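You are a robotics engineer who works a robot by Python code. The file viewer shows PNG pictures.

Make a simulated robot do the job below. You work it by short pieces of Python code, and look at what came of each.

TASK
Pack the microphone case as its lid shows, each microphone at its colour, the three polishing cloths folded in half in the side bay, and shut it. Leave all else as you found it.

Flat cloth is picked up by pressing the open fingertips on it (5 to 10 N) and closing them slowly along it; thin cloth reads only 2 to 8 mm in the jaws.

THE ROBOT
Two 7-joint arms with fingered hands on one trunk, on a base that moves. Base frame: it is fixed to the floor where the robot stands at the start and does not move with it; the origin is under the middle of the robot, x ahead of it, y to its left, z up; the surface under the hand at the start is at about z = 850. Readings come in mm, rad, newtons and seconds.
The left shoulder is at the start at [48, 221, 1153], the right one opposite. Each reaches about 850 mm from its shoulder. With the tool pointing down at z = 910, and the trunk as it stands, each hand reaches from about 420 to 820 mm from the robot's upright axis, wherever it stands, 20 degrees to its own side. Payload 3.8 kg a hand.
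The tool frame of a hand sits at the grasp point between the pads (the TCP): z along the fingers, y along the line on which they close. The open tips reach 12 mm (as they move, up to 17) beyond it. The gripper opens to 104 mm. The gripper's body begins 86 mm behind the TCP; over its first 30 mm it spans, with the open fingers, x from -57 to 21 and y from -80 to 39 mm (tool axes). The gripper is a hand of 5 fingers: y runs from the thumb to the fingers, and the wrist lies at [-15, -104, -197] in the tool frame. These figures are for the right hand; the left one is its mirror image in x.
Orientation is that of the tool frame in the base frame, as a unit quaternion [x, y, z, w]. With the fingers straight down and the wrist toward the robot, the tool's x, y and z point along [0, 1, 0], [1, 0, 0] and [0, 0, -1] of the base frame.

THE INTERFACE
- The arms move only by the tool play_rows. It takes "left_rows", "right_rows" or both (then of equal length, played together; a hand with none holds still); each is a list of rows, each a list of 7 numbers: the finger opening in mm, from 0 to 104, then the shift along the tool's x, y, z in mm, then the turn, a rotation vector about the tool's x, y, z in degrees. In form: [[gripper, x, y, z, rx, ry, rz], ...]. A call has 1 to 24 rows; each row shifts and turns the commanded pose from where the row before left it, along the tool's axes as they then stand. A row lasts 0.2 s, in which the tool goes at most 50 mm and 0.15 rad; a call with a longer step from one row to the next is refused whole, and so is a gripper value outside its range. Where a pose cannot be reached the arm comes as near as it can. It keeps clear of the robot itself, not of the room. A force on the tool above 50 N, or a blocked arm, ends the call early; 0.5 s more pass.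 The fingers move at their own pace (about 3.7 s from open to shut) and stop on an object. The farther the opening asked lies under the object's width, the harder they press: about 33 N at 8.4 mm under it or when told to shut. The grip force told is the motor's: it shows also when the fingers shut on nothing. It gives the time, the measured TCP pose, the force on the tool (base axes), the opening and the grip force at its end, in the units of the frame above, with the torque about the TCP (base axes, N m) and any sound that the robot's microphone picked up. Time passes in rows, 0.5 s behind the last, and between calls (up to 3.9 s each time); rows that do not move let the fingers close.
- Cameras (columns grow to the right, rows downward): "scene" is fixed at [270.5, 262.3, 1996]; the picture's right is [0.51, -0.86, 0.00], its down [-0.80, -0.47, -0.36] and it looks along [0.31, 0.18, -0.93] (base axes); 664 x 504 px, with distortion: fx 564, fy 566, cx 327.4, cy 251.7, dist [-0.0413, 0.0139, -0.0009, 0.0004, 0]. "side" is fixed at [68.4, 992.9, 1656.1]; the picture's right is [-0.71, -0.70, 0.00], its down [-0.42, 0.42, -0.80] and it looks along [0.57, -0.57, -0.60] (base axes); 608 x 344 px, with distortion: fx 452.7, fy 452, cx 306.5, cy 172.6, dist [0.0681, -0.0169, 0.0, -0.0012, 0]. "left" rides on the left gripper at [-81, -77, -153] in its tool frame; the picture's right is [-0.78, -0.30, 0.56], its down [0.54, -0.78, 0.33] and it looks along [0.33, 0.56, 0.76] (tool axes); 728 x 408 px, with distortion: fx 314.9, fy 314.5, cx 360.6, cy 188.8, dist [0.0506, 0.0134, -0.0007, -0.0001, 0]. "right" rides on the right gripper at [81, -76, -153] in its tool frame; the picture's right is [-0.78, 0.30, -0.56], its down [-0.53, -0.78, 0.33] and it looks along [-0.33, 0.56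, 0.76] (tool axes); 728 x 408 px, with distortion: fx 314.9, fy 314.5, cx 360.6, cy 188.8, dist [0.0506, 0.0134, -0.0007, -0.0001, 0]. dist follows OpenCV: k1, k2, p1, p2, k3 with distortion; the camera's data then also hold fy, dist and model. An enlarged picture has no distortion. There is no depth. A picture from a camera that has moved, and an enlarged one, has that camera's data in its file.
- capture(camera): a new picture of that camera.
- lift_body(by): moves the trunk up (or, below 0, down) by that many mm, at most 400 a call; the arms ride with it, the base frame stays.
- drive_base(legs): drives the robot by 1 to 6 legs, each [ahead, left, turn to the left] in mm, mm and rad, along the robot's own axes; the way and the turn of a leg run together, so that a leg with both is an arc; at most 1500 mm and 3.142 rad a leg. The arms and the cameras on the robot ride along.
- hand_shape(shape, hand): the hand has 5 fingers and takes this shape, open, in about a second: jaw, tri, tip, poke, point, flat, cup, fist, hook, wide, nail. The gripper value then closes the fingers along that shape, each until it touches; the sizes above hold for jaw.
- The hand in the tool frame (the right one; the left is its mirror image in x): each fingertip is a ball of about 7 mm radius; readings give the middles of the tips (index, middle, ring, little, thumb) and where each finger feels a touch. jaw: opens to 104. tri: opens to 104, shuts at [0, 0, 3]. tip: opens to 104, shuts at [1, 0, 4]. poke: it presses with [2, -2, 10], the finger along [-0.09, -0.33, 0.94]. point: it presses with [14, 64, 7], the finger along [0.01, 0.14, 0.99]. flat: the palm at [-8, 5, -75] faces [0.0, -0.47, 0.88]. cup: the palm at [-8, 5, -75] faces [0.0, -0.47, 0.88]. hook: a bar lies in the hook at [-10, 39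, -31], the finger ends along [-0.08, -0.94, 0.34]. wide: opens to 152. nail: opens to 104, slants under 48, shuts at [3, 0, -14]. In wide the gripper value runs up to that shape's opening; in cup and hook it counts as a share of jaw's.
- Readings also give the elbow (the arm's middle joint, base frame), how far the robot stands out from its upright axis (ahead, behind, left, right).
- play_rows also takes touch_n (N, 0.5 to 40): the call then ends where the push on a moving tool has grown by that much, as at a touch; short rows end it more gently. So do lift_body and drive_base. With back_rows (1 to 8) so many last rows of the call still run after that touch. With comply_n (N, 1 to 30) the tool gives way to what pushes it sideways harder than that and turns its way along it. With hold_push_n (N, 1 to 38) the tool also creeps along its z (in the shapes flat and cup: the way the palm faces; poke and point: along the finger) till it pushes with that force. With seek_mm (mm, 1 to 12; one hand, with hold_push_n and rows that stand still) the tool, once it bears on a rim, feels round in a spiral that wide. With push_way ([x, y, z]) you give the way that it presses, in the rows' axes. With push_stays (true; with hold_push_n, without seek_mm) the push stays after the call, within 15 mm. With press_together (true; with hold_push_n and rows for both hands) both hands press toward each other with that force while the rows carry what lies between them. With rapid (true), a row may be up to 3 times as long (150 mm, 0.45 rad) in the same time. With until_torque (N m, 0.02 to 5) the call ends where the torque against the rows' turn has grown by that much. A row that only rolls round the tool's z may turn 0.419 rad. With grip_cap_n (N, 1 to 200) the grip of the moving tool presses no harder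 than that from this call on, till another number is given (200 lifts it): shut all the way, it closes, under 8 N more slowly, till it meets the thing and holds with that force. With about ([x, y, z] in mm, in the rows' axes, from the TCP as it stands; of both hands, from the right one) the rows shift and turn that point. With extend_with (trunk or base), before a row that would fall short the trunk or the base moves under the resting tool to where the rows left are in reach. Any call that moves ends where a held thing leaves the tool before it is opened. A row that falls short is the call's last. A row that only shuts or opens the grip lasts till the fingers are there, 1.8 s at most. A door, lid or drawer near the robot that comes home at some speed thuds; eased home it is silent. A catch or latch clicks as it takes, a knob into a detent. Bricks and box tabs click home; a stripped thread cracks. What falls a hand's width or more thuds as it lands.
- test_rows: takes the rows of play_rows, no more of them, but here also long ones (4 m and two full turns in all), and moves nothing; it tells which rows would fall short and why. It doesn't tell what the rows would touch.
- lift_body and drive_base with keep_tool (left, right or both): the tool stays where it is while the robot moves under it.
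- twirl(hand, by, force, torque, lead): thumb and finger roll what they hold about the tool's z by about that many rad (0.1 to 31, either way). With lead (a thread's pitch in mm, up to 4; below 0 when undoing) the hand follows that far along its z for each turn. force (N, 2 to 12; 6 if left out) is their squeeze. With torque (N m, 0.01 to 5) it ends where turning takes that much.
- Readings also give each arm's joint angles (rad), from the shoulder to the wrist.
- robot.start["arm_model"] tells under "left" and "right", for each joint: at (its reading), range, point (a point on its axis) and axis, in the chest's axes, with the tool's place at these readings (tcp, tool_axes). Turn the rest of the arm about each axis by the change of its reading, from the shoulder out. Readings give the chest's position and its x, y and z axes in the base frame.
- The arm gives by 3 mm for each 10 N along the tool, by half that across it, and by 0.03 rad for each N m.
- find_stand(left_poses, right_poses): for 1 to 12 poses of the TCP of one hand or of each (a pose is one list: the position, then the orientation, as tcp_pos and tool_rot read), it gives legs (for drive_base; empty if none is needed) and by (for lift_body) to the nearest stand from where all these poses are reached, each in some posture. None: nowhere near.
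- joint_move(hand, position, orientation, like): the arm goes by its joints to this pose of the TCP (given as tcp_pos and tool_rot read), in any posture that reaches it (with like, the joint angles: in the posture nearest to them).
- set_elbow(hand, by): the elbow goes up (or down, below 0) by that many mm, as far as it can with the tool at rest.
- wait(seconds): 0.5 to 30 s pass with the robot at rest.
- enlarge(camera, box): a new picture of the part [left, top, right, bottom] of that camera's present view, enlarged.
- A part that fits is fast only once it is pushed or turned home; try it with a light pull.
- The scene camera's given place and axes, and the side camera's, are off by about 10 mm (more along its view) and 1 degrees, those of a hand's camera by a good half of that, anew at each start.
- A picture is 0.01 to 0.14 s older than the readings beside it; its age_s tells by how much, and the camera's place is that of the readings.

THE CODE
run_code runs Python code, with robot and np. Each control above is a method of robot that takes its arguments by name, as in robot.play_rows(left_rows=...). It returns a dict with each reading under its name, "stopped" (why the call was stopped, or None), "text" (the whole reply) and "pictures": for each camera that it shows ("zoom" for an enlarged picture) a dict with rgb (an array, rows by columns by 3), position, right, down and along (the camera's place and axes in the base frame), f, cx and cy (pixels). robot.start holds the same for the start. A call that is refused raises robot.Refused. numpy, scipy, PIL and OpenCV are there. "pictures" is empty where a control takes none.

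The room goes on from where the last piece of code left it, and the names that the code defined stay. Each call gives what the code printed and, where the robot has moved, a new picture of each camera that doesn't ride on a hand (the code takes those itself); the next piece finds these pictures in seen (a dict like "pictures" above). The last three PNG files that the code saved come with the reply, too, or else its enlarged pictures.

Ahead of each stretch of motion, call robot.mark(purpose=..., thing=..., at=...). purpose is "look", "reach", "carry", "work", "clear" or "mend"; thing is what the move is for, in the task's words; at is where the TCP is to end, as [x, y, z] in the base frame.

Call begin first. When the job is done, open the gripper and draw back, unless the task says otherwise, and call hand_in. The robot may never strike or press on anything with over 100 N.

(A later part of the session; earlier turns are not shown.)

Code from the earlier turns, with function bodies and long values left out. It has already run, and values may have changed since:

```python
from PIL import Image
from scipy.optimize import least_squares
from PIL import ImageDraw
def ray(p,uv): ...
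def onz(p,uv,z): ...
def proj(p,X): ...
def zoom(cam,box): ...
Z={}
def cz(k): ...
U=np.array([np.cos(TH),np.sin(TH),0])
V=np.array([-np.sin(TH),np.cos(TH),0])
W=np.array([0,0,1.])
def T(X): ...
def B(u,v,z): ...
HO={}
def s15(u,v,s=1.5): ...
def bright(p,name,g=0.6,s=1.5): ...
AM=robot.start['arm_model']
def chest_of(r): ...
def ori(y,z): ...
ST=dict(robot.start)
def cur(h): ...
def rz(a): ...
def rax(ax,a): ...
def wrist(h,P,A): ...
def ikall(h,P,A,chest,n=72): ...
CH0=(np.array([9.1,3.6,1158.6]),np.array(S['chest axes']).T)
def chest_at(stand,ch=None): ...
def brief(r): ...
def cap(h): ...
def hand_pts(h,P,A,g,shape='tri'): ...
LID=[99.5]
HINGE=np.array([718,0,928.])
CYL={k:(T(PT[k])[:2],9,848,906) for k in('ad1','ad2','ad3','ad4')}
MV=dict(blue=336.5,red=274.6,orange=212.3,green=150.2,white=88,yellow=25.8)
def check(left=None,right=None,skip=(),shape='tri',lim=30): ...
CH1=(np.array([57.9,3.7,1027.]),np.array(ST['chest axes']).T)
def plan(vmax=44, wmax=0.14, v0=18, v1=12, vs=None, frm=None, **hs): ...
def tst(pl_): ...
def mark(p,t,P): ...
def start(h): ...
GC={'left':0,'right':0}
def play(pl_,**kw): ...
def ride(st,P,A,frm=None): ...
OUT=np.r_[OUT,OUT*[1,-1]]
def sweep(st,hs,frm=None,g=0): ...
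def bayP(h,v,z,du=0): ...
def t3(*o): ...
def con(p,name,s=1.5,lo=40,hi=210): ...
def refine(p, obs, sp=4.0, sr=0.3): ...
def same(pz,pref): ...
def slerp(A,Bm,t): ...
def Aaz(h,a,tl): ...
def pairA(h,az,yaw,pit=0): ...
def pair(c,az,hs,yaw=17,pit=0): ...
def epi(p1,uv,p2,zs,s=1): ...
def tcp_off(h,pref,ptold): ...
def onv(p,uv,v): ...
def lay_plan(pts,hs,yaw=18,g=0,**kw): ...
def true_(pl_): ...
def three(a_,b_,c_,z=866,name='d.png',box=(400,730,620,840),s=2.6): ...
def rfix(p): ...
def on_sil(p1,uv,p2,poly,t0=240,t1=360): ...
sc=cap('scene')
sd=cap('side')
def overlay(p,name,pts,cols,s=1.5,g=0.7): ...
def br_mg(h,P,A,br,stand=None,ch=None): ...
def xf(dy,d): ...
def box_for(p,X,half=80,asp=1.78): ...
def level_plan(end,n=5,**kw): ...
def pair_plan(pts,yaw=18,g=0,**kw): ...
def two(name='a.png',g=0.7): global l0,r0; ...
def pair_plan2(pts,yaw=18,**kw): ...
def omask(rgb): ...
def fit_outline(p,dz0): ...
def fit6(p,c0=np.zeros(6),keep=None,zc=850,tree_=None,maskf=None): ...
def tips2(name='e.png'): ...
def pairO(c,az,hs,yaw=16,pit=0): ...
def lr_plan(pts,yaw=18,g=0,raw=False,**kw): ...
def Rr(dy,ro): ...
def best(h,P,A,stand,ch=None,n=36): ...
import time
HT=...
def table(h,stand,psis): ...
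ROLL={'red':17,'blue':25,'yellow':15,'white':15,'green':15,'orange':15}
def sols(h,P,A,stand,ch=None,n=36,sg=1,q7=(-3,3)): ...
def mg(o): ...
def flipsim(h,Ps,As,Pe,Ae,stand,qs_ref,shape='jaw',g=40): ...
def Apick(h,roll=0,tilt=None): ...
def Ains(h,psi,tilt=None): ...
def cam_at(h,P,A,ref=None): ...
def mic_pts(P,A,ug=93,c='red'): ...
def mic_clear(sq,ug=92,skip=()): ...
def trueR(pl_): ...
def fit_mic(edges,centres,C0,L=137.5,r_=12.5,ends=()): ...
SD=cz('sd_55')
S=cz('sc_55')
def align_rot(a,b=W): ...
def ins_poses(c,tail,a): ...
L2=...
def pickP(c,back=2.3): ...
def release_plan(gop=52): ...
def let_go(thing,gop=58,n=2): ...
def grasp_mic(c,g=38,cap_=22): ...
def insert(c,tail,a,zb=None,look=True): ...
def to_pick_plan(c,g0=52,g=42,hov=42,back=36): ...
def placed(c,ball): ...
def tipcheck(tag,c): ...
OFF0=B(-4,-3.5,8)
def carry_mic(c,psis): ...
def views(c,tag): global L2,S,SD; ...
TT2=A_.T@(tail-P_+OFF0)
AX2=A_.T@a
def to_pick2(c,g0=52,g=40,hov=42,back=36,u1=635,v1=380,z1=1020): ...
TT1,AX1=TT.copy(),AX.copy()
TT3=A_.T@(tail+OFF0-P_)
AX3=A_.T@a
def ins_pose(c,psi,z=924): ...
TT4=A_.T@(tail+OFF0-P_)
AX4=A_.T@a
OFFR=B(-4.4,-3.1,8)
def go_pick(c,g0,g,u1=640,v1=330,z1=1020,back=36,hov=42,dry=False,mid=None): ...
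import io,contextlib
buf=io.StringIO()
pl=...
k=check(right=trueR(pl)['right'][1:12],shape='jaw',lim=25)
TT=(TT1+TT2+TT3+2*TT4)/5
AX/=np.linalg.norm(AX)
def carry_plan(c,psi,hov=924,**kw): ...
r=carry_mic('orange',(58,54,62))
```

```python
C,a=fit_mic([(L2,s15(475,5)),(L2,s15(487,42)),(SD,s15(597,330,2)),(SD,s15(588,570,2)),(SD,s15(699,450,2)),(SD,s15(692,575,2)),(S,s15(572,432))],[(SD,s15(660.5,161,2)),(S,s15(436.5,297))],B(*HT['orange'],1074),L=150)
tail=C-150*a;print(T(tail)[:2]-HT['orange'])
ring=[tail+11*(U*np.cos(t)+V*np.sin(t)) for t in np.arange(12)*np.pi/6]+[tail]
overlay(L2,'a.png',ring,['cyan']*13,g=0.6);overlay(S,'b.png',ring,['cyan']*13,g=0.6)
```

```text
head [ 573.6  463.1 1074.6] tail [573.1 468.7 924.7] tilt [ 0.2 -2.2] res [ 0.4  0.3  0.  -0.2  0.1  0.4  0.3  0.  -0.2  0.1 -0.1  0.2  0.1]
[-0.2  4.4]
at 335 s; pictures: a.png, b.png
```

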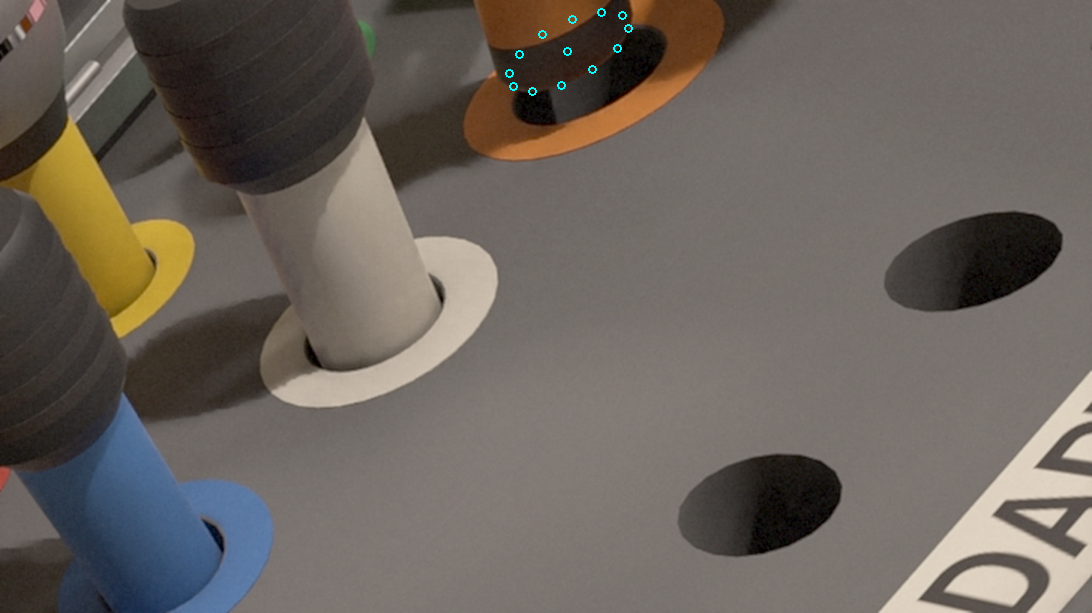

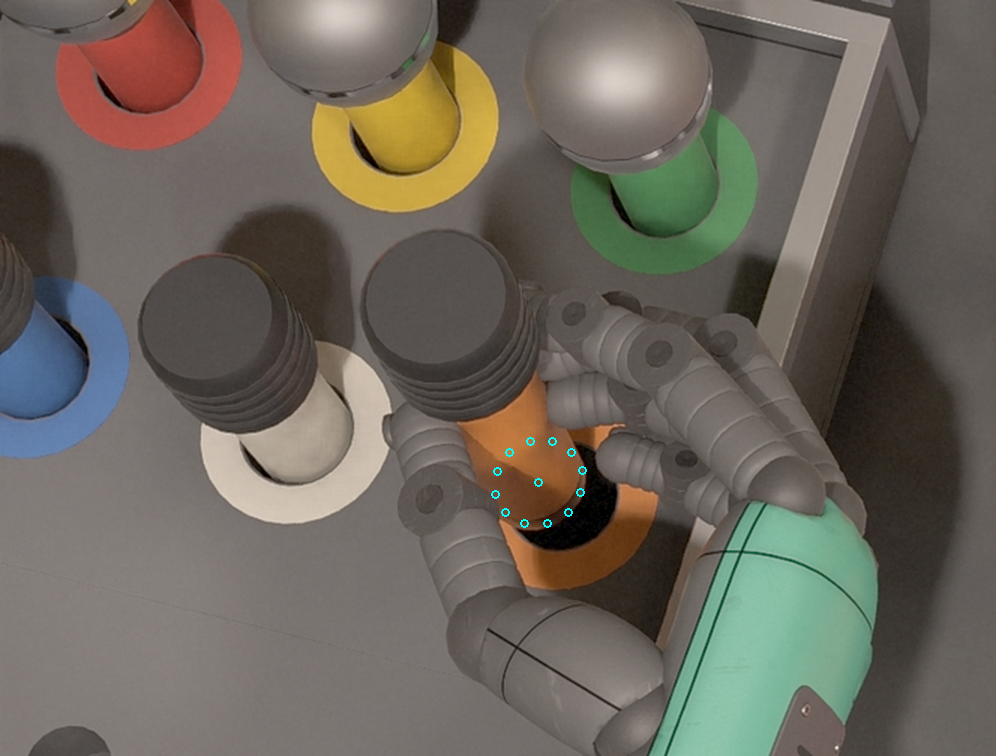

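```python
OFFR=OFF0
r=insert('orange',tail,a)
```

```text
tail z 884 {'r:foam': (18, 0), 'r:rimR': (6, 0)} [568.7 457.7 986.1]
9 rows: every row is in reach
t=337.6 stopped=None
 left: T=[ 483.1  739.  1005.3] w=18.2 gf=0.0 F=[ 0.3 -0.2 -0.6] q=[1.906, 1.758, -1.126, 1.918, 2.124, -1.18, -0.445] E=[  55.6  765.7 1025.1]
 right: T=[569.7 458.4 986.8] w=14.8 gf=22.1 F=[-0.5 -0.3 -2.7] q=[2.519, 0.187, -1.948, 2.314, -2.536, 1.688, 0.4] E=[ 507.4   96.5 1178.1]
  err right [1.1 0.7 0.7] 0.3
["right joints allow a turn about the tool's z of: [4.887, -0.873]"]
at 338 s; pictures: scene, side, a.png
```

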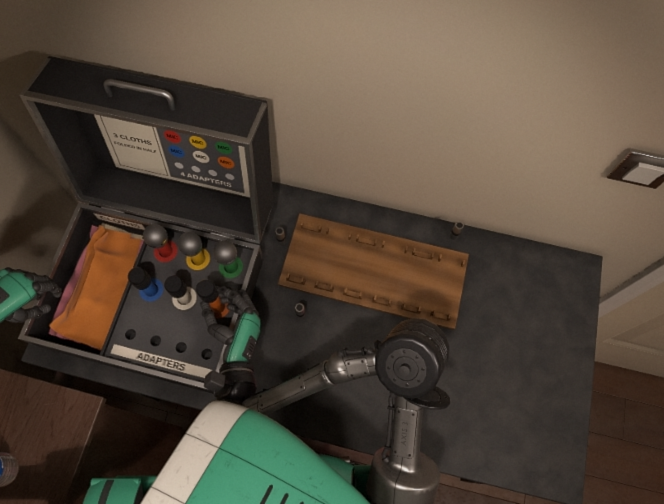

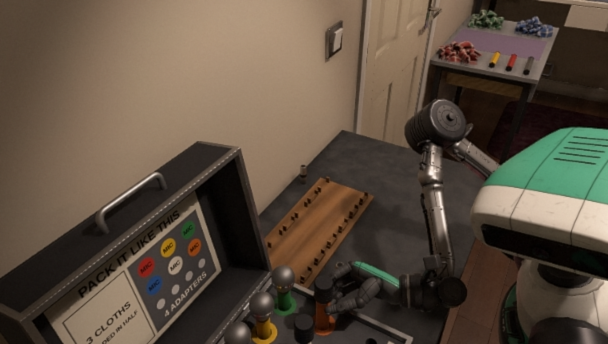

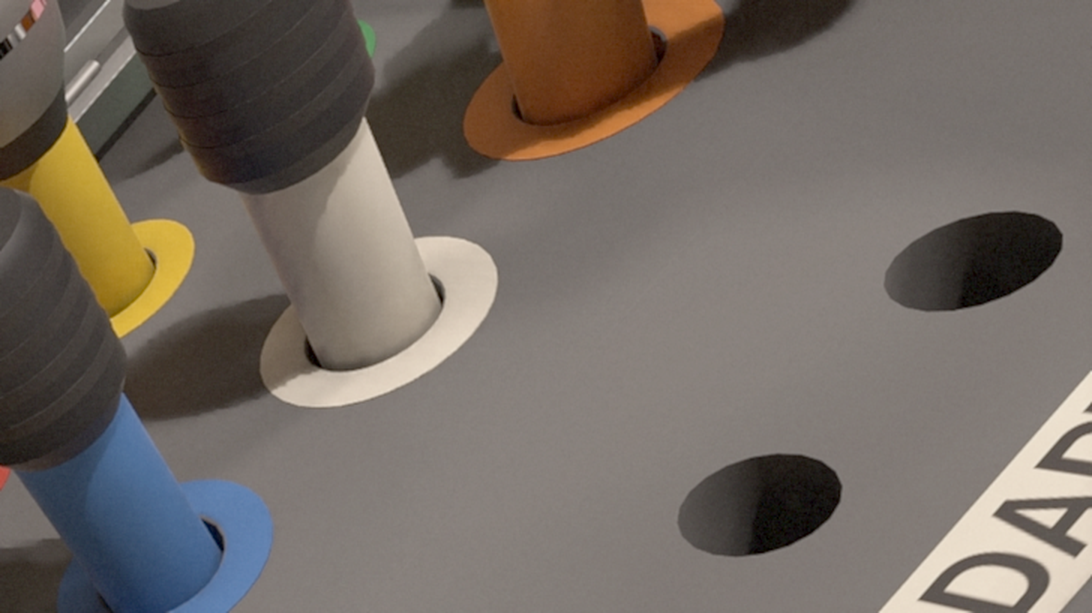

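```python
placed('orange',False)
r=let_go('orange microphone',52)
AD={k:CYL[k][0].copy() for k in('ad1','ad2','ad3','ad4')}
ims=[]
for k in AD:
    Z['sc_'+k]=zoom('scene',box_for(sc,B(*AD[k],880),42,1.32));Z['sd_'+k]=zoom('side',box_for(sd,B(*AD[k],880),29,1.76))
def crop(p,X,h=110,s=2,pts=()):
    q=proj(p,X);x0,y0=int(q[0]-h),int(q[1]-h)
    im=Image.fromarray((255*(p['rgb']/255.)**0.6).astype(np.uint8)).crop((x0,y0,x0+2*h,y0+2*h)).resize((int(2*h*s),int(2*h*s)),Image.LANCZOS);d=ImageDraw.Draw(im)
    for Y in pts:
        w=(proj(p,Y)-[x0,y0]+.5)*s-.5;d.ellipse([w[0]-2,w[1]-2,w[0]+2,w[1]+2],outline='cyan')
    return im
def ringp(c,z,r_,n=8): return [B(c[0]+r_*np.cos(t),c[1]+r_*np.sin(t),z) for t in np.arange(n)*2*np.pi/n]+[B(*c,z)]
M=Image.new('RGB',(1440,720))
for i,k in enumerate(AD):
    for j,cm in enumerate(('sc_','sd_')):
        M.paste(crop(cz(cm+k),B(*AD[k],880),90,2,ringp(AD[k],905,8)+ringp(AD[k],848,9)),(360*i,360*j))
M.save('a.png')
```

```text
t=339.2 stopped=None
 left: T=[ 482.8  738.9 1005.4] w=18.2 gf=0.1 F=[ 0.   0.1 -0.8] q=[1.906, 1.758, -1.126, 1.918, 2.124, -1.18, -0.445] E=[  55.6  765.7 1025.1]
 right: T=[569.5 457.9 986.6] w=52.1 gf=0.0 F=[-0.2 -0.4 -0.3] q=[2.519, 0.188, -1.95, 2.314, -2.538, 1.689, 0.401] E=[ 508.5   96.2 1178. ]
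[]
at 340 s; pictures: scene, side, a.png
```

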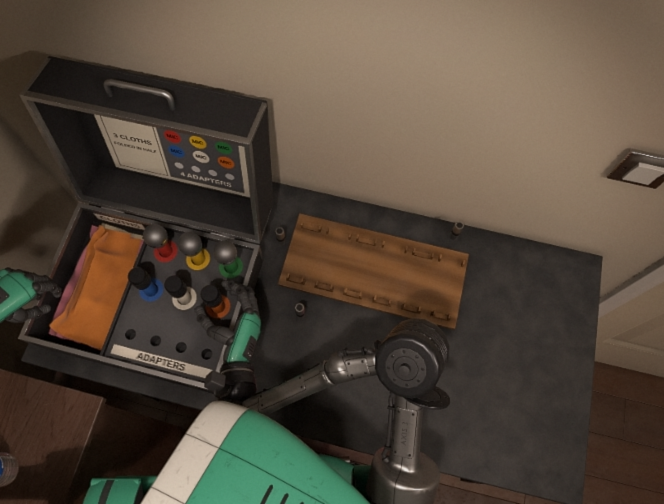

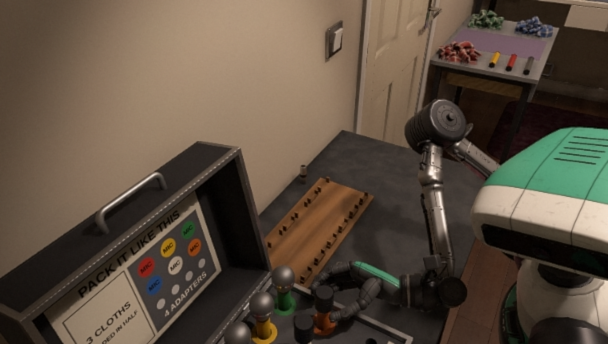

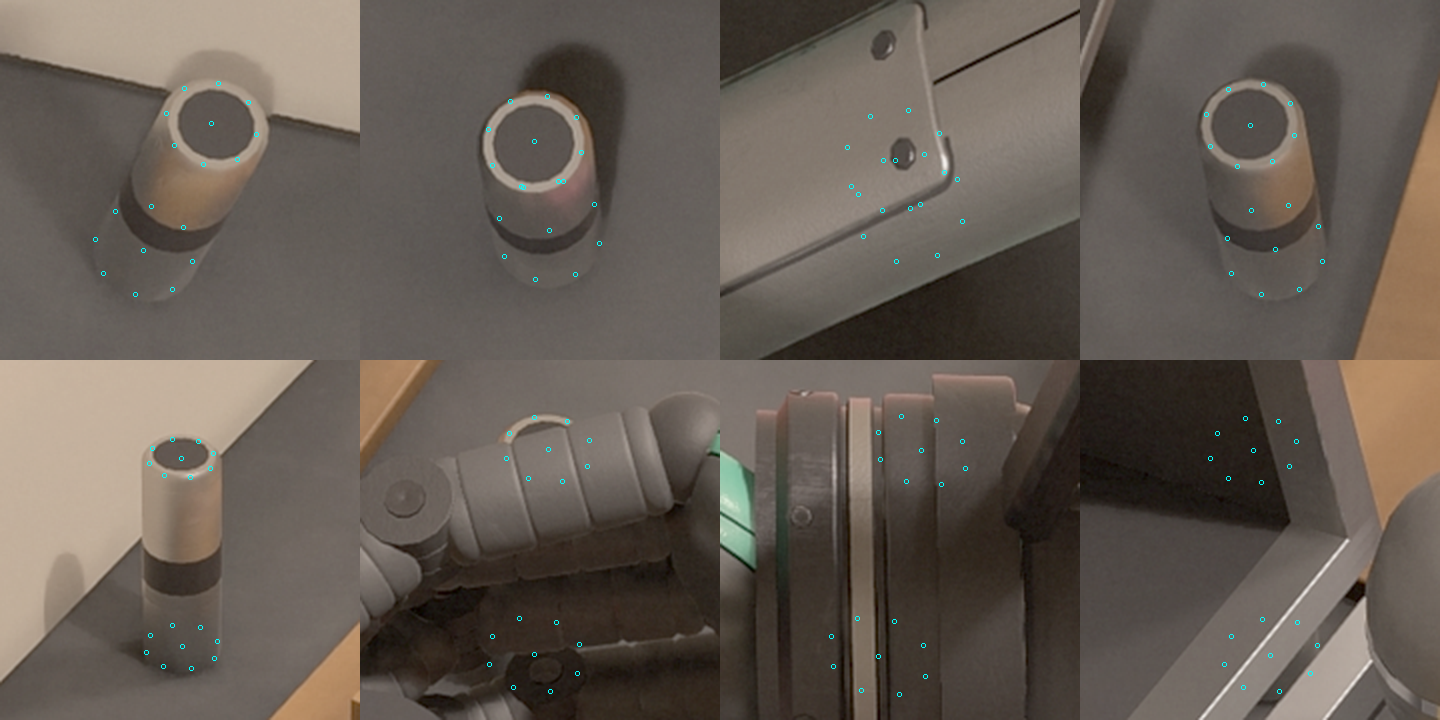

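```python
def Aad(psi,t,p=0): return rz(psi)@rax(V,-t)@rax(U,p)@ori(-V,-W)
CHN=chest_of(ST);print(T(CHN[0]))
HA={k:T(HO[k])[:2] for k in HO if k.startswith('h')};print(HA, [k for k in HT])
def ikb(P,A,n=36,sg=1):
    d_,o=ikall('right',P,A,CHN,n)
    o=[x for x in o if x[1][5]*sg>0 and x[2][2]>1000 and x[1][0]>0.8 and x[1][2]<0]
    return max(o,key=lambda x:x[0]) if o else None
for name,(c,z) in dict(h1=(HA['h1'],940),h4=(HA['h4'],940),ad1=(AD['ad1'],900),ad2=(AD['ad2'],900),ad3=(AD['ad3'],900),ad4=(AD['ad4'],900)).items():
    print(name)
    for t in(0,20,40):
        s=''
        for psi in range(-45,136,15):
            A=Aad(psi,t);o=ikb(B(*c,z),A);k=check(right=[(40,B(*c,z-(0 if name[0]=='h' else 7)),A)],shape='jaw',lim=40,skip=(name,'table','foam'))
            s+=f" {psi}:{'--' if o is None else round(o[0],2)}/{min([v[0] for v in k.values()]+[40])}"
        print('  t',t,s)
```

```text
[ 174.9  267.1 1025. ]
{'h1': array([477.3, 613. ]), 'h2': array([477.3, 560.3]), 'h3': array([477.6, 508.2]), 'h4': array([478.1, 455.9])} ['red', 'yellow', 'green', 'blue', 'white', 'orange', 'h1', 'h2', 'h3', 'h4']
h1
  t 0  -45:--/10 -30:--/9 -15:--/8 0:--/8 15:--/8 30:--/9 45:--/12 60:--/15 75:--/19 90:--/18 105:0.02/14 120:0.12/10 135:0.21/8
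  t 20  -45:--/3 -30:--/3 -15:--/3 0:--/5 15:--/8 30:--/9 45:--/11 60:--/15 75:0.03/19 90:0.16/18 105:0.26/16 120:0.35/12 135:0.41/2
  t 40  -45:--/-4 -30:--/-5 -15:--/-4 0:--/-2 15:--/6 30:--/9 45:--/11 60:0.03/15 75:0.18/20 90:0.33/18 105:0.45/17 120:0.54/-5 135:0.57/-10
h4
  t 0  -45:0.07/1 -30:0.03/1 -15:0.01/1 0:0.01/1 15:0.06/1 30:0.11/1 45:0.16/1 60:0.26/3 75:0.27/5 90:0.38/5 105:0.42/8 120:0.46/10 135:0.43/5
  t 20  -45:--/3 -30:--/3 -15:--/-1 0:0.02/-5 15:0.08/-5 30:0.18/-5 45:0.25/-5 60:0.31/-5 75:0.36/-5 90:0.36/-4 105:0.31/3 120:0.3/4 135:0.34/6
  t 40  -45:--/-4 -30:--/-4 -15:--/-4 0:--/-6 15:0.06/-11 30:0.17/-12 45:0.22/-12 60:0.32/-11 75:0.19/-6 90:0.12/-5 105:0.12/-12 120:0.18/-3 135:0.29/6
ad1
  t 0  -45:--/-112 -30:--/-109 -15:--/-97 0:0.23/-78 15:0.34/-53 30:0.42/-25 45:0.48/-8 60:0.63/-12 75:0.68/-14 90:0.51/-13 105:0.13/-23 120:0.09/-30 135:0.44/-33
  t 20  -45:--/-69 -30:0.18/-55 -15:0.27/-38 0:0.34/-17 15:0.4/6 30:0.58/5 45:0.67/1 60:0.83/-5 75:0.83/-11 90:0.41/-13 105:--/-27 120:0.28/-38 135:0.53/-50
  t 40  -45:0.11/-24 -30:0.21/0 -15:0.28/15 0:0.38/15 15:0.48/11 30:0.51/5 45:0.63/1 60:0.81/-2 75:0.79/-7 90:0.24/-13 105:0.12/-28 120:0.38/-49 135:--/-65
ad2
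  t 0  -45:0.12/10 -30:0.13/16 -15:0.17/17 0:0.23/20 15:0.24/22 30:0.29/15 45:0.31/23 60:0.33/26 75:0.43/33 90:0.35/34 105:0.31/33 120:0.3/34 135:0.32/33
  t 20  -45:0.14/-8 -30:0.18/2 -15:0.24/3 0:0.24/17 15:0.25/40 30:0.33/40 45:0.34/38 60:0.26/36 75:0.2/33 90:0.18/30 105:0.21/26 120:0.29/25 135:0.39/25
  t 40  -45:0.07/-37 -30:0.17/-36 -15:0.23/-6 0:0.25/33 15:0.24/40 30:0.26/40 45:0.12/37 60:0.04/34 75:0.01/28 90:0.06/23 105:0.16/18 120:0.31/16 135:0.3/15
ad3
  t 0  -45:0.3/40 -30:0.25/40 -15:0.22/40 0:0.21/40 15:0.23/40 30:0.22/40 45:0.18/40 60:0.09/40 75:--/40 90:--/40 105:--/40 120:--/40 135:--/40
  t 20  -45:0.23/40 -30:0.19/40 -15:0.2/40 0:0.23/40 15:0.19/40 30:0.07/40 45:--/40 60:--/40 75:--/40 90:--/40 105:--/40 120:--/40 135:--/40
  t 40  -45:0.16/29 -30:0.18/34 -15:0.15/40 0:0.18/40 15:0.08/40 30:--/40 45:--/40 60:--/40 75:--/40 90:--/40 105:--/40 120:--/40 135:--/40
ad4
  t 0  -45:--/-53 -30:--/-30 -15:--/-18 0:--/-21 15:--/-21 30:0.21/-21 45:0.33/-19 60:0.46/-13 75:0.55/-6 90:0.68/1 105:0.74/-4 120:0.69/-11 135:0.34/-15
  t 20  -45:--/-28 -30:--/-20 -15:--/-17 0:0.12/-30 15:0.29/-36 30:0.41/-24 45:0.54/-7 60:0.63/3 75:0.71/13 90:0.79/15 105:0.92/8 120:0.63/0 135:0.2/-8
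  t 40  -45:--/-19 -30:--/-40 -15:0.03/-49 0:0.21/-65 15:0.37/-35 30:0.49/-19 45:0.6/2 60:0.59/13 75:0.63/14 90:0.73/14 105:0.86/12 120:0.49/6 135:0.13/-1
at 340 s; pictures: none, as the robot has not moved
```

```python
for sh in('tri','jaw','tip'):
    X,R_=hand_pts('right',np.zeros(3),np.eye(3),20,sh);print(sh,len(X))
    if sh!='tip':
        print(np.c_[X,R_].round().astype(int).tolist())
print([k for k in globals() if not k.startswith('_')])
```

```text
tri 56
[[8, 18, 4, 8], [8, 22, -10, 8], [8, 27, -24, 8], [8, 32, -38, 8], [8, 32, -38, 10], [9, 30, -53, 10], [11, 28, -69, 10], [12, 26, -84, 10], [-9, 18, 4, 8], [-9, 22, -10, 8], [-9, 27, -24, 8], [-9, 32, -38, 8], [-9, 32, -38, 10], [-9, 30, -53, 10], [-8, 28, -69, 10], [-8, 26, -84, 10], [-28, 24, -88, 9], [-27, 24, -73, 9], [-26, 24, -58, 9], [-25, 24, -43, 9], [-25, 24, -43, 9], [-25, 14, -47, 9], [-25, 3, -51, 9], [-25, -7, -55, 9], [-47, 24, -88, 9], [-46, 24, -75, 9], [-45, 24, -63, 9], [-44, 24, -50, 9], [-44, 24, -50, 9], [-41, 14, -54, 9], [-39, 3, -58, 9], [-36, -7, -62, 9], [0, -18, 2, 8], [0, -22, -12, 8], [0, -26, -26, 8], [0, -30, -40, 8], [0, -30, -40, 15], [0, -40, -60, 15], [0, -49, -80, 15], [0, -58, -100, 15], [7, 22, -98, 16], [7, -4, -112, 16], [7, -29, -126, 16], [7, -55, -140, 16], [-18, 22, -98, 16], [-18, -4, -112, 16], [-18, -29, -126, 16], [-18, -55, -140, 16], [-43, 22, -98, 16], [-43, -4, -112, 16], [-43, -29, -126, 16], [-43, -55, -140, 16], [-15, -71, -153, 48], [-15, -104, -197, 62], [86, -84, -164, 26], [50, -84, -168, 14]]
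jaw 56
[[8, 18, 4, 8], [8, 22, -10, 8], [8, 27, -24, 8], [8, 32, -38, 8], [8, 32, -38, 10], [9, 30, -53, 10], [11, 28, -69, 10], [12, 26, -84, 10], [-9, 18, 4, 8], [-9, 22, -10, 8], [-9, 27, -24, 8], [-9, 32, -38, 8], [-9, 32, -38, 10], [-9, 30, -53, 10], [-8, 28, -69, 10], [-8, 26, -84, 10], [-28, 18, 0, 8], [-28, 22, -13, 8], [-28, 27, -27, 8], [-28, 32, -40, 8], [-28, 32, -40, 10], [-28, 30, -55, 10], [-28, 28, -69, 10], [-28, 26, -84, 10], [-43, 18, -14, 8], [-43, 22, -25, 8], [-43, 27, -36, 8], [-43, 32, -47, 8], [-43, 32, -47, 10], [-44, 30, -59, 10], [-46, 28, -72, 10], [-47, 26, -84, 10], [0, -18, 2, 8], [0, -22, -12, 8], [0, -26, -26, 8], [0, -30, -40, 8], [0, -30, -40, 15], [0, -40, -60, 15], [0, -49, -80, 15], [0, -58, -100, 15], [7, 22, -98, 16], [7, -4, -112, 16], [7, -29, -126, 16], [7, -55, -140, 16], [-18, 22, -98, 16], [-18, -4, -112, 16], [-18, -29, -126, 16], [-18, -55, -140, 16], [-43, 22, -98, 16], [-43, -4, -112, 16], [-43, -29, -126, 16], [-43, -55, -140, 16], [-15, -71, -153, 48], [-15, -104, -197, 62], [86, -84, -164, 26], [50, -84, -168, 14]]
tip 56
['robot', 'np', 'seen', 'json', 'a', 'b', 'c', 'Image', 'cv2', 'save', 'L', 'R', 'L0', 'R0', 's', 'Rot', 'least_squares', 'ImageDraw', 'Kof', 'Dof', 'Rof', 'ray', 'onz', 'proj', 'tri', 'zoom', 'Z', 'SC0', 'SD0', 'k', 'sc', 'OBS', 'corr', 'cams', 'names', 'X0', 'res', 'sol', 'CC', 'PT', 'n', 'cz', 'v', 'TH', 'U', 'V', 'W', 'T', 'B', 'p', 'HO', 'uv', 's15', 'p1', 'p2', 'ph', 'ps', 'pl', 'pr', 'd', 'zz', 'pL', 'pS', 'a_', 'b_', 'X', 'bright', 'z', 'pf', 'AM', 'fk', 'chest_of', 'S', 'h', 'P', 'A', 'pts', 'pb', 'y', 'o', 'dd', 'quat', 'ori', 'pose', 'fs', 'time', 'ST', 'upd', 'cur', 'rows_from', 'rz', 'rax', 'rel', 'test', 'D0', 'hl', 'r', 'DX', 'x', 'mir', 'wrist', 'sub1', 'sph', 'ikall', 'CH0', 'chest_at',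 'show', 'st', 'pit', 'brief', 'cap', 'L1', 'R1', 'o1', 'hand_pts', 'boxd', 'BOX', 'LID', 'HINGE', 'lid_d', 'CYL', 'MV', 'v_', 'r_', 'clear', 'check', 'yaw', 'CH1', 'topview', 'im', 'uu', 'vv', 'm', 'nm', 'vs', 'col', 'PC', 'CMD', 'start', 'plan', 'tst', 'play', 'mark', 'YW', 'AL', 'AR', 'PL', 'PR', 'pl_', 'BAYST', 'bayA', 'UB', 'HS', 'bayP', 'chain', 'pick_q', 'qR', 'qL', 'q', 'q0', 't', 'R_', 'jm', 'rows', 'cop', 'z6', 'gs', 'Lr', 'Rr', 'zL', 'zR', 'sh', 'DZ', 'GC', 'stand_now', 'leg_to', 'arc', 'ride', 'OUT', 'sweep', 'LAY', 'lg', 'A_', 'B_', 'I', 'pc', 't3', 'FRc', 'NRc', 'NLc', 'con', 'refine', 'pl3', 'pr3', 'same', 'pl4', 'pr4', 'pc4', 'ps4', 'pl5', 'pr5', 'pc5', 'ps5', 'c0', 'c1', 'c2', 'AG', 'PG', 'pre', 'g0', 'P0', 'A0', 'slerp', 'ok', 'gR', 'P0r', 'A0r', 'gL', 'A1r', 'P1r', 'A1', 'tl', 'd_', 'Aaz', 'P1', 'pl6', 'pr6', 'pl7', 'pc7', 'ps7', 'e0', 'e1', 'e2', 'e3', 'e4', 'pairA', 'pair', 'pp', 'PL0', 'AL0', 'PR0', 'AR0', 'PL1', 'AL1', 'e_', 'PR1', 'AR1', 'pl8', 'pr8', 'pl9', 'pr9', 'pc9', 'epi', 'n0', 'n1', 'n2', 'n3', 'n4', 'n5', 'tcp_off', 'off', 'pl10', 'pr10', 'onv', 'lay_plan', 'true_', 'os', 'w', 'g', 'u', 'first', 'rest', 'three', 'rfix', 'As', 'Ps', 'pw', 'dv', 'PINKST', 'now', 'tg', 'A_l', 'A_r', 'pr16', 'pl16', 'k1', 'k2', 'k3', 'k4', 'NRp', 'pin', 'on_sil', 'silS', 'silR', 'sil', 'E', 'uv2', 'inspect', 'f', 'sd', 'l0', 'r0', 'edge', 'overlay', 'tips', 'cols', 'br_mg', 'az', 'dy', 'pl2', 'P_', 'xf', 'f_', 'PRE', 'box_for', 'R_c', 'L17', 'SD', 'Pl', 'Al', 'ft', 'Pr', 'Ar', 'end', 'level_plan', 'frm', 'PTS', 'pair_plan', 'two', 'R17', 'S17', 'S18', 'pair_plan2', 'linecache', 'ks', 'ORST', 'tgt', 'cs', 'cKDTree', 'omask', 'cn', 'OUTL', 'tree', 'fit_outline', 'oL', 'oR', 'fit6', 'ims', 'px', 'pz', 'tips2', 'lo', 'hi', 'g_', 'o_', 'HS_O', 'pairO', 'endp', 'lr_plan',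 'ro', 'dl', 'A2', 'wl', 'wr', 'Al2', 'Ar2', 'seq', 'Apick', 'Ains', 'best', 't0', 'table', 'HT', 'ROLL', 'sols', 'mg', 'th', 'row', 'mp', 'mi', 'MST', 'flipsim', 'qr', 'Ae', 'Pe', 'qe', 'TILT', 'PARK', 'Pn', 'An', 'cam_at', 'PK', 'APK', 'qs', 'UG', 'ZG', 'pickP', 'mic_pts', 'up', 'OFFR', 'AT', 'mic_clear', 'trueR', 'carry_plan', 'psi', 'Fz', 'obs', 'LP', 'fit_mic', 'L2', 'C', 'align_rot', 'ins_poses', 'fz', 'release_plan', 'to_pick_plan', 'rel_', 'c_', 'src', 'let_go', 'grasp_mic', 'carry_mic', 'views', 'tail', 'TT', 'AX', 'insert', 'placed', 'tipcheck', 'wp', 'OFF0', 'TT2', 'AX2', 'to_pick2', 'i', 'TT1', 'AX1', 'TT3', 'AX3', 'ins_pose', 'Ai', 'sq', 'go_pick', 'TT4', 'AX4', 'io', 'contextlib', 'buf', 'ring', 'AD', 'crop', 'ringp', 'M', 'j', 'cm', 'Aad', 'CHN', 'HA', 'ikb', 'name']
at 340 s; pictures: none, as the robot has not moved
```

```python
G=np.array([-2.3,1.0,3.5]);ZA=891.5
def adP(k,A,dz=0,off=None): return B(*AD[k],ZA+dz)-A@G+(OFF0 if off is None else off)
def hoP(hk,A,zb): return B(*HA[hk],zb+ZA-848)-A@G+OFF0
P_,A_=cur('right');d=A_[:,2].copy();d[2]=0;d/=np.linalg.norm(d)
pre=[(52,P_-d*34+W*10,A_),(45,B(625,350,1010),slerp(A_,Aad(50,20),0.4))]
for t in(15,20,25,30):
  for psi in(90,100,110):
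    A2=Aad(50,t);Ai=Aad(psi,t)
    sq=pre+[(40,adP('ad2',A2,40),A2),(40,adP('ad2',A2),A2),(0,adP('ad2',A2,60),A2),(0,B(520,420,1010),slerp(A2,Ai,0.7)),(0,hoP('h1',Ai,935),Ai),(0,hoP('h1',Ai,892),Ai)]
    print(t,psi,end=' ');tst({'right':sq});print('     ',check(right=[(36,sq[-1][1]-OFF0,Ai)],left=[start('left')],shape='jaw',lim=30),T(wrist('right',*sq[-1][1:])))
```

```text
15 90 8 rows: right hand would fall short: row 6 (row 6: the arm would meet the robot's body; short by 14.0 mm and 0.052 rad; another posture of the arm reaches the last pose; with extend_with the robot looks for a place from which the rows are in reach)
      {'r:foam': (9, 0), 'r:rimN': (19, 0), 'r:div': (19, 0), 'self': (29, 0)} [ 367.9  545.3 1134.2]
15 100 8 rows: right hand would fall short: row 6 (row 6: the arm would meet the robot's body; short by 11.0 mm and 0.052 rad; another posture of the arm reaches the last pose; with extend_with the robot looks for a place from which the rows are in reach)
      {'r:foam': (9, 0), 'r:rimN': (19, 0), 'r:div': (16, 0), 'r:H_blue': (30, 0), 'self': (36, 0)} [ 380.6  528.  1134.2]
15 110 8 rows: every row is in reach
      {'r:foam': (9, 0), 'r:rimN': (20, 0), 'r:div': (13, 0), 'r:M_blue': (29, 0), 'r:H_blue': (24, 0), 'r:H_white': (27, 0), 'self': (48, 0)} [ 396.2  513.1 1134.2]
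20 90 8 rows: right hand would fall short: row 6, 7, 8 (row 6: the arm would meet the robot's body; short by 26.0 mm and 0.087 rad; another posture of the arm reaches the last pose; with extend_with the robot looks for a place from which the rows are in reach)
      {'r:foam': (7, 0), 'r:rimN': (19, 0), 'r:div': (20, 0), 'self': (40, 0)} [ 367.9  528.9 1127.8]
20 100 8 rows: right hand would fall short: row 6, 7, 8 (row 6: the arm would meet the robot's body; short by 14.0 mm and 0.052 rad; another posture of the arm reaches the last pose; with extend_with the robot looks for a place from which the rows are in reach)
      {'r:foam': (7, 0), 'r:rimN': (19, 0), 'r:div': (17, 0), 'r:H_blue': (30, 0), 'r:H_white': (30, 0), 'self': (50, 0)} [ 383.5  511.8 1127.8]
20 110 8 rows: every row is in reach
      {'r:foam': (7, 0), 'r:rimN': (20, 0), 'r:div': (14, 0), 'r:M_blue': (29, 0), 'r:H_blue': (24, 0), 'r:H_white': (20, 0), 'self': (63, 0)} [ 401.8  497.7 1127.8]
25 90 8 rows: right hand would fall short: row 6, 7, 8 (row 6: the arm would meet the robot's body; short by 32.0 mm and 0.105 rad; another posture of the arm reaches the last pose; with extend_with the robot looks for a place from which the rows are in reach)
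      {'r:foam': (4, 0), 'r:rimN': (19, 0), 'r:div': (21, 0), 'self': (52, 0)} [ 367.9  513.2 1120.1]
25 100 8 rows: right hand would fall short: row 6, 7, 8 (row 6: the arm would meet the robot's body; short by 14.0 mm and 0.052 rad; another posture of the arm reaches the last pose; with extend_with the robot looks for a place from which the rows are in reach)
      {'r:foam': (4, 0), 'r:rimN': (19, 0), 'r:div': (17, 0), 'r:H_blue': (29, 0), 'r:H_white': (27, 0), 'self': (65, 0)} [ 386.2  496.3 1120.1]
25 110 8 rows: every row is in reach
      {'r:foam': (4, 0), 'r:rimN': (20, 0), 'r:div': (15, 0), 'r:M_blue': (29, 0), 'r:H_blue': (24, 0), 'r:M_white': (26, 0), 'r:H_white': (16, 0), 'self': (79, 0)} [ 407.2  482.9 1120.1]
30 90 8 rows: right hand would fall short: row 6, 7, 8 (row 6: the arm would meet the robot's body; short by 36.0 mm and 0.122 rad; another posture of the arm reaches the last pose; with extend_with the robot looks for a place from which the rows are in reach)
      {'r:foam': (2, 0), 'r:rimN': (19, 0), 'r:div': (21, 0), 'self': (66, 0)} [ 367.9  498.1 1111. ]
30 100 8 rows: right hand would fall short: row 6, 7, 8 (row 6: the arm would meet the robot's body; short by 13.0 mm and 0.052 rad; another posture of the arm reaches the last pose; with extend_with the robot looks for a place from which the rows are in reach)
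      {'r:foam': (2, 0), 'r:rimN': (19, 0), 'r:div': (18, 0), 'r:H_blue': (29, 0), 'r:H_white': (26, 0), 'self': (80, 0)} [ 388.8  481.5 1111. ]
30 110 8 rows: every row is in reach
      {'r:foam': (2, 0), 'r:rimN': (20, 0), 'r:div': (16, 0), 'r:M_blue': (29, 0), 'r:H_blue': (25, 0), 'r:M_white': (22, 0), 'r:H_white': (13, 0), 'self': (95, 0)} [ 412.3  468.8 1111. ]
at 340 s; pictures: scene, side
```

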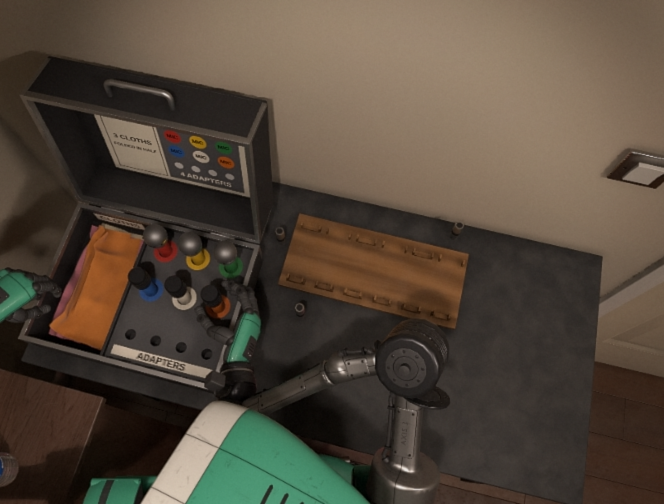

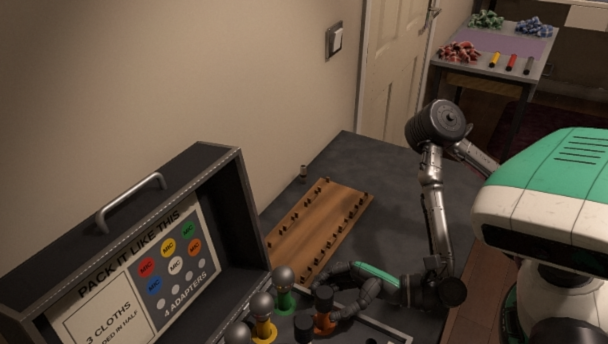

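```python
print(CH0,CH1,HINGE)
print(np.array(AM['left']['range']).round(2).tolist(),np.array(AM['left']['point']).round().tolist())
print(OUT.min(0),OUT.max(0))
Z['sc_hd']=zoom('scene',box_for(sc,B(805,616,1240),42,1.32));Z['sd_hd']=zoom('side',box_for(sd,B(805,616,1240),40,1.76))
hp=[B(811,v,1245) for v in(570,616,662)]
overlay(cz('sc_hd'),'a.png',hp,['cyan']*3,g=0.6);overlay(cz('sd_hd'),'b.png',hp,['cyan']*3,s=2,g=0.6)
```

```text
(array([   9.1,    3.6, 1158.6]), array([[ 1. ,  0. ,  0.1],
       [ 0. ,  1. ,  0. ],
       [-0.1, -0. ,  1. ]])) (array([  57.9,    3.7, 1027. ]), array([[ 1. ,  0. ,  0.3],
       [ 0. ,  1. ,  0. ],
       [-0.3, -0. ,  1. ]])) [718.   0. 928.]
[[-1.15, 2.97], [-0.4, 2.57], [-2.57, 2.57], [0.03, 2.51], [-2.86, 2.86], [-2.01, 2.01], [-3.0, 3.0]] [[40.0, 152.0, 0.0], [40.0, 221.0, 0.0], [19.0, 305.0, 17.0], [-13.0, 498.0, 81.0], [46.0, 470.0, 167.0], [170.0, 359.0, 316.0], [209.0, 359.0, 276.0]]
[-320. -295.] [240. 295.]
at 340 s; pictures: a.png, b.png
```

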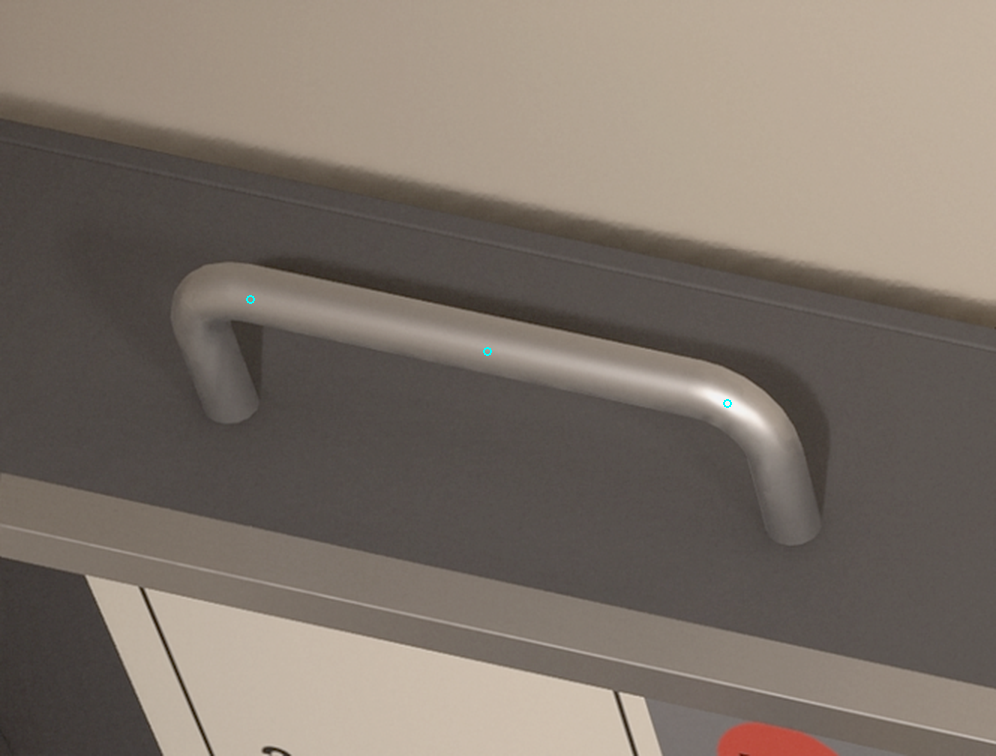

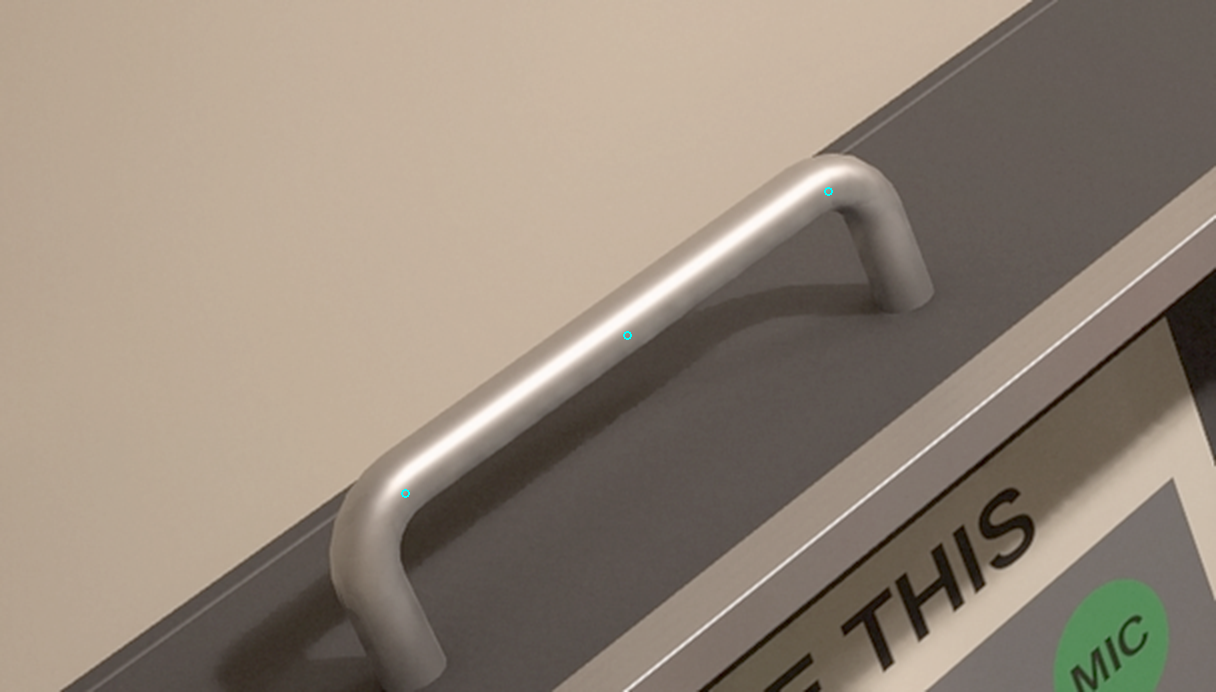

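```python
S=cz('sc_hd');SD=cz('sd_hd')
E=[ray(S,s15(*x)) for x in[(300,272),(680,356),(300,330),(680,415)]]+[ray(SD,s15(*x,2)) for x in[(450,412),(760,188),(470,472),(780,243)]]
def f_(x):
    C=B(x[0],616,x[1]);o=[]
    for p0,d in E: n=np.cross(d,V);n/=np.linalg.norm(n);o.append(abs((C-p0)@n)-x[2])
    return o
s=least_squares(f_,[811,1248,5]);print(s.x,np.round(s.fun,1))
pa=t3((S,s15(231,405)),(SD,s15(413,670,2)));pb=t3((S,s15(793,527)),(SD,s15(905,297,2)))
BAR=s.x[:2].copy();RB=s.x[2]
a=np.radians(LID[0]);e1=np.array([-np.cos(a),np.sin(a)]);e2=np.array([np.sin(a),np.cos(a)])
for nm,x in(('bar',BAR),('pa',T(pa)[[0,2]]),('pb',T(pb)[[0,2]])): print(nm,(x-[718,928])@e1,(x-[718,928])@e2)
# bottle and cabinet
Z['sc_cab']=zoom('scene',[0,330,230,504]);bright(Z['sc_cab'],'a.png',0.5)
for k in Z: print(k,end=' ')
```

```text
[ 810.9 1247.8    4.9] [ 0.3 -0.  -0.1  0.4 -0.5  0.3  0.2 -0.5]
[ 805.2  673.6 1218.7] [0.4, 0.4]
[ 805.8  563.  1218.2] [0.5, 0.5]
bar 330.77188657133274 38.864260329844804
pa 301.1205271424321 38.004759768520806
pb 300.7393074847119 38.73820727046143
sc_case sc_lid sc_mic sd_all sd_case sd_mic sd_lid sc_cl l0a r0a sc_m1 sc_m2 sc_h sc_f sc_hd sd_hd l0b r0b sd_b l0_1 r0_1 sd_h1 sc_f1 l0_2 r0_2 sc_f2 l0_3 r0_3 sc_3 sd_3 l0_4 r0_4 sc_4 sd_4 l0_5 r0_5 sc_5 sd_5 l0_6 r0_6 sd_6 l0_7 r0_7 sc_7 sd_7 l0_8 r0_8 l0_9 r0_9 sc_9 l0_10 r0_10 sc_11 r0_11 l0_11 sc_12 r0_12 l0_12 l0_13 r0_13 sc_13 l0_14 r0_14 sd_14 l0_15 r0_15 sd_15 sc_15 l0_16 r0_16 sd_16 l0_17 r0_17 sc_17 l0_18 r0_18 sc_18 sd_18 l0_19 r0_19 sc_19 l0_20 r0_20 sd_20 sd_21 sd_22 sc_22 l0_22 sc_23 r0_23 r0_24 l0_24 sc_24 sc_25 r0_25 l0_25 sc_26 sc_27 sc_28 sd_28 l0_29 r0_29 sc_29 sd_29 l0_30 r0_30 l0_31 r0_31 l0_32 r0_32 sc_31 sc_33 l0_33 r0_33 l0_34 r0_34 sc_34 sc_35 sc_36 sc_37 l0_38 r0_38 sc_38 sc_39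 sc_40 sc_41 sd_42 sd_43 sc_44 r0_45 l0_45 sc_45 sc_46 sc_47 r0_47 sc_48 r0_48 sc_49 r0_49 sc_50 r0_50 l0_50 l0_51 sc_51 sd_52 sc_52 r0_53 sd_53 sc_53 sd_54 l0_55 sc_55 r0_55 sd_55 l0_56 l0_57 l0_58 l0_59 sd_59 sc_59 r0_59 l0_60 sc_60 sd_60 sd_61 sc_61 r0_61 l0_62 sc_62 sd_62 sd_g1 sc_g1 r0_g1 sd_g2 l0_g3 sc_g3 sd_g3 sd_g4 sd_w2 l0_w3 sc_w3 sd_w3 sd_o2 l0_o3 sc_o3 sd_o3 sc_ad1 sd_ad1 sc_ad2 sd_ad2 sc_ad3 sd_ad3 sc_ad4 sd_ad4 sc_cab
at 340 s; pictures: a.png
```

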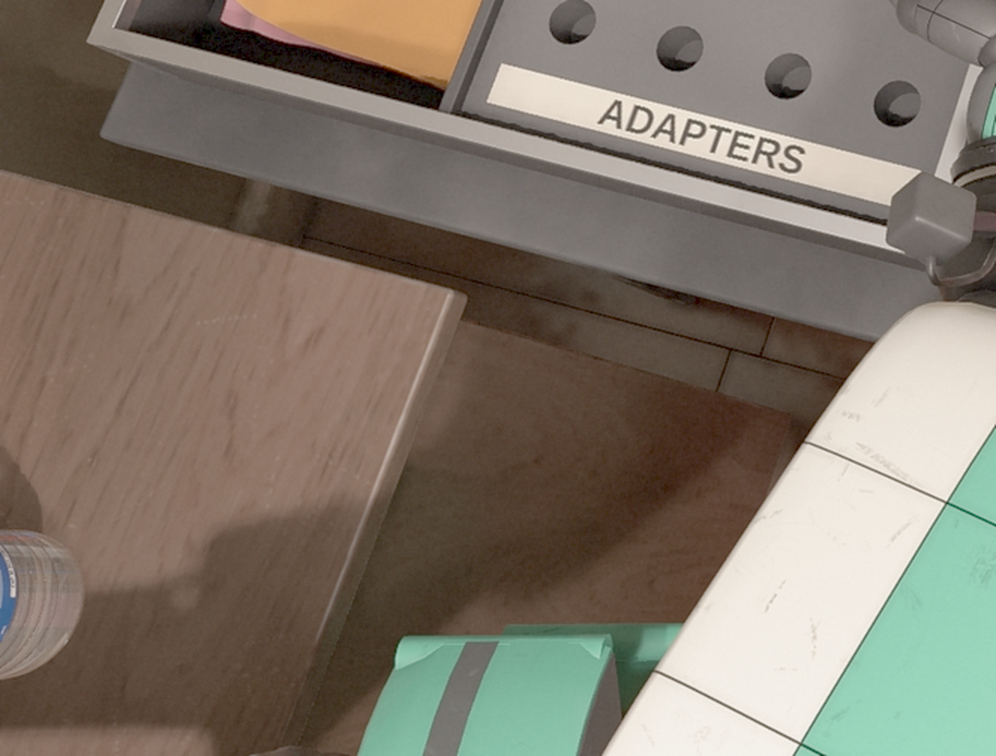

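```python
Sc=cz('sc_cab');print('bottle base',T(onz(Sc,s15(5,600),750)),'cab corner',T(onz(Sc,s15(460,292),750)))
def barP(al,v=618,dr=0):
    a=np.radians(al);return B(718-(330.8+dr)*np.cos(a)+38.8*np.sin(a),v,928+(330.8+dr)*np.sin(a)+38.8*np.cos(a))
def lidA(gm,yaw=0): 
    g=np.radians(gm);A=ori(B(np.cos(g),0,np.sin(g)),B(np.sin(g),0,-np.cos(g)));return A@rax([0,1,0],yaw)
def ch_up(dz):
    if dz<=0:
        f=-dz/120;return CH0[0]*(1-f)+CH1[0]*f,slerp(CH0[1],CH1[1],f)
    return CH0[0]+[0,0,dz],CH0[1]
def ikm(h,P,A,ch,sg,n=36):
    d_,o=ikall(h,P,A,ch,n)
    o=[x for x in o if x[1][5]*sg>0 and x[1][2]<0.5 and x[2][2]>980]
    return (d_,max(o,key=lambda x:x[0])) if o else (d_,None)
print(ikall('left',barP(99.5),lidA(30),chest_at((0,250,0)))[0])
t0=time.time()
for dz in(0,110,220):
  for st in[(-10,260,0),(30,260,0),(70,260,0),(30,250,14.5),(70,250,14.5),(120,252,14.5),(30,260,-12)]:
    ch=chest_at(st,ch_up(dz));s=f'{dz} {st}'
    for sg in(-1,1):
        s+=f' | sg{sg}'
        for al,gm in((99.5,30),(60,40),(30,48),(0,52)):
            d_,o=ikm('left',barP(al),lidA(gm),ch,sg,24);s+=f" {d_:.0f}:{'--' if o is None else round(o[0],2)}"
    print(s)
print(time.time()-t0)
```

```text
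bottle base [163.3 841.1 750. ] cab corner [354.2 683.  750. ]
631.7189241106582
0 (-10, 260, 0) | sg-1 638:-- 406:0.6 247:-- 246:-- | sg1 638:-- 406:0.6 247:-- 246:--
0 (30, 260, 0) | sg-1 602:0.67 374:0.46 217:-- 227:-- | sg1 602:0.01 374:0.46 217:-- 227:--
0 (70, 260, 0) | sg-1 566:1.02 342:0.34 190:-- 215:-- | sg1 566:0.19 342:0.34 190:-- 215:--
0 (30, 250, 14.5) | sg-1 656:-- 423:0.67 264:0.05 258:0.03 | sg1 656:-- 423:0.64 264:0.05 258:0.03
0 (70, 250, 14.5) | sg-1 619:0.37 390:0.53 233:-- 238:-- | sg1 619:0.11 390:0.53 233:-- 238:--
0 (120, 252, 14.5) | sg-1 574:0.94 349:0.37 197:-- 219:-- | sg1 574:0.14 349:0.37 197:-- 219:--
0 (30, 260, -12) | sg-1 565:0.98 345:0.35 199:-- 224:-- | sg1 565:0.15 345:0.35 199:-- 224:--
110 (-10, 260, 0) | sg-1 611:0.55 376:0.47 259:0.03 324:0.27 | sg1 611:0.1 376:0.43 259:0.03 324:0.27
110 (30, 260, 0) | sg-1 572:0.97 340:0.33 230:-- 310:0.22 | sg1 572:0.27 340:0.33 230:-- 310:0.22
110 (70, 260, 0) | sg-1 535:1.22 305:0.2 205:-- 301:0.18 | sg1 535:0.42 305:0.2 205:-- 301:0.18
110 (30, 250, 14.5) | sg-1 629:-- 394:0.55 276:0.09 334:0.31 | sg1 629:-- 394:0.43 276:0.09 334:0.31
110 (70, 250, 14.5) | sg-1 591:0.8 358:0.4 246:-- 318:0.25 | sg1 591:0.11 358:0.4 246:-- 318:0.25
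110 (120, 252, 14.5) | sg-1 543:1.08 313:0.23 212:-- 304:0.2 | sg1 543:0.43 313:0.23 212:-- 304:0.2
110 (30, 260, -12) | sg-1 534:1.21 308:0.21 214:-- 308:0.21 | sg1 534:0.35 308:0.21 214:-- 308:0.21
220 (-10, 260, 0) | sg-1 602:0.68 376:0.47 312:0.22 417:0.41 | sg1 602:0.1 376:0.2 312:0.22 417:0.64
220 (30, 260, 0) | sg-1 563:1.04 340:0.33 288:0.14 406:0.4 | sg1 563:0.53 340:0.21 288:0.14 406:0.6
220 (70, 260, 0) | sg-1 525:1.18 305:0.2 269:0.07 399:0.39 | sg1 525:0.59 305:0.2 269:0.07 399:0.57
220 (30, 250, 14.5) | sg-1 620:0.34 394:0.55 326:0.28 424:0.43 | sg1 620:0.22 394:0.2 326:0.28 424:0.68
220 (70, 250, 14.5) | sg-1 582:0.89 358:0.4 301:0.18 412:0.49 | sg1 582:0.43 358:0.21 301:0.18 412:0.62
220 (120, 252, 14.5) | sg-1 533:1.1 313:0.23 274:0.09 402:0.42 | sg1 533:0.63 313:0.21 274:0.09 402:0.58
220 (30, 260, -12) | sg-1 524:1.18 308:0.21 275:0.09 405:0.33 | sg1 524:0.65 308:0.21 275:0.09 405:0.48
3.2961318492889404
at 340 s; pictures: none, as the robot has not moved
```

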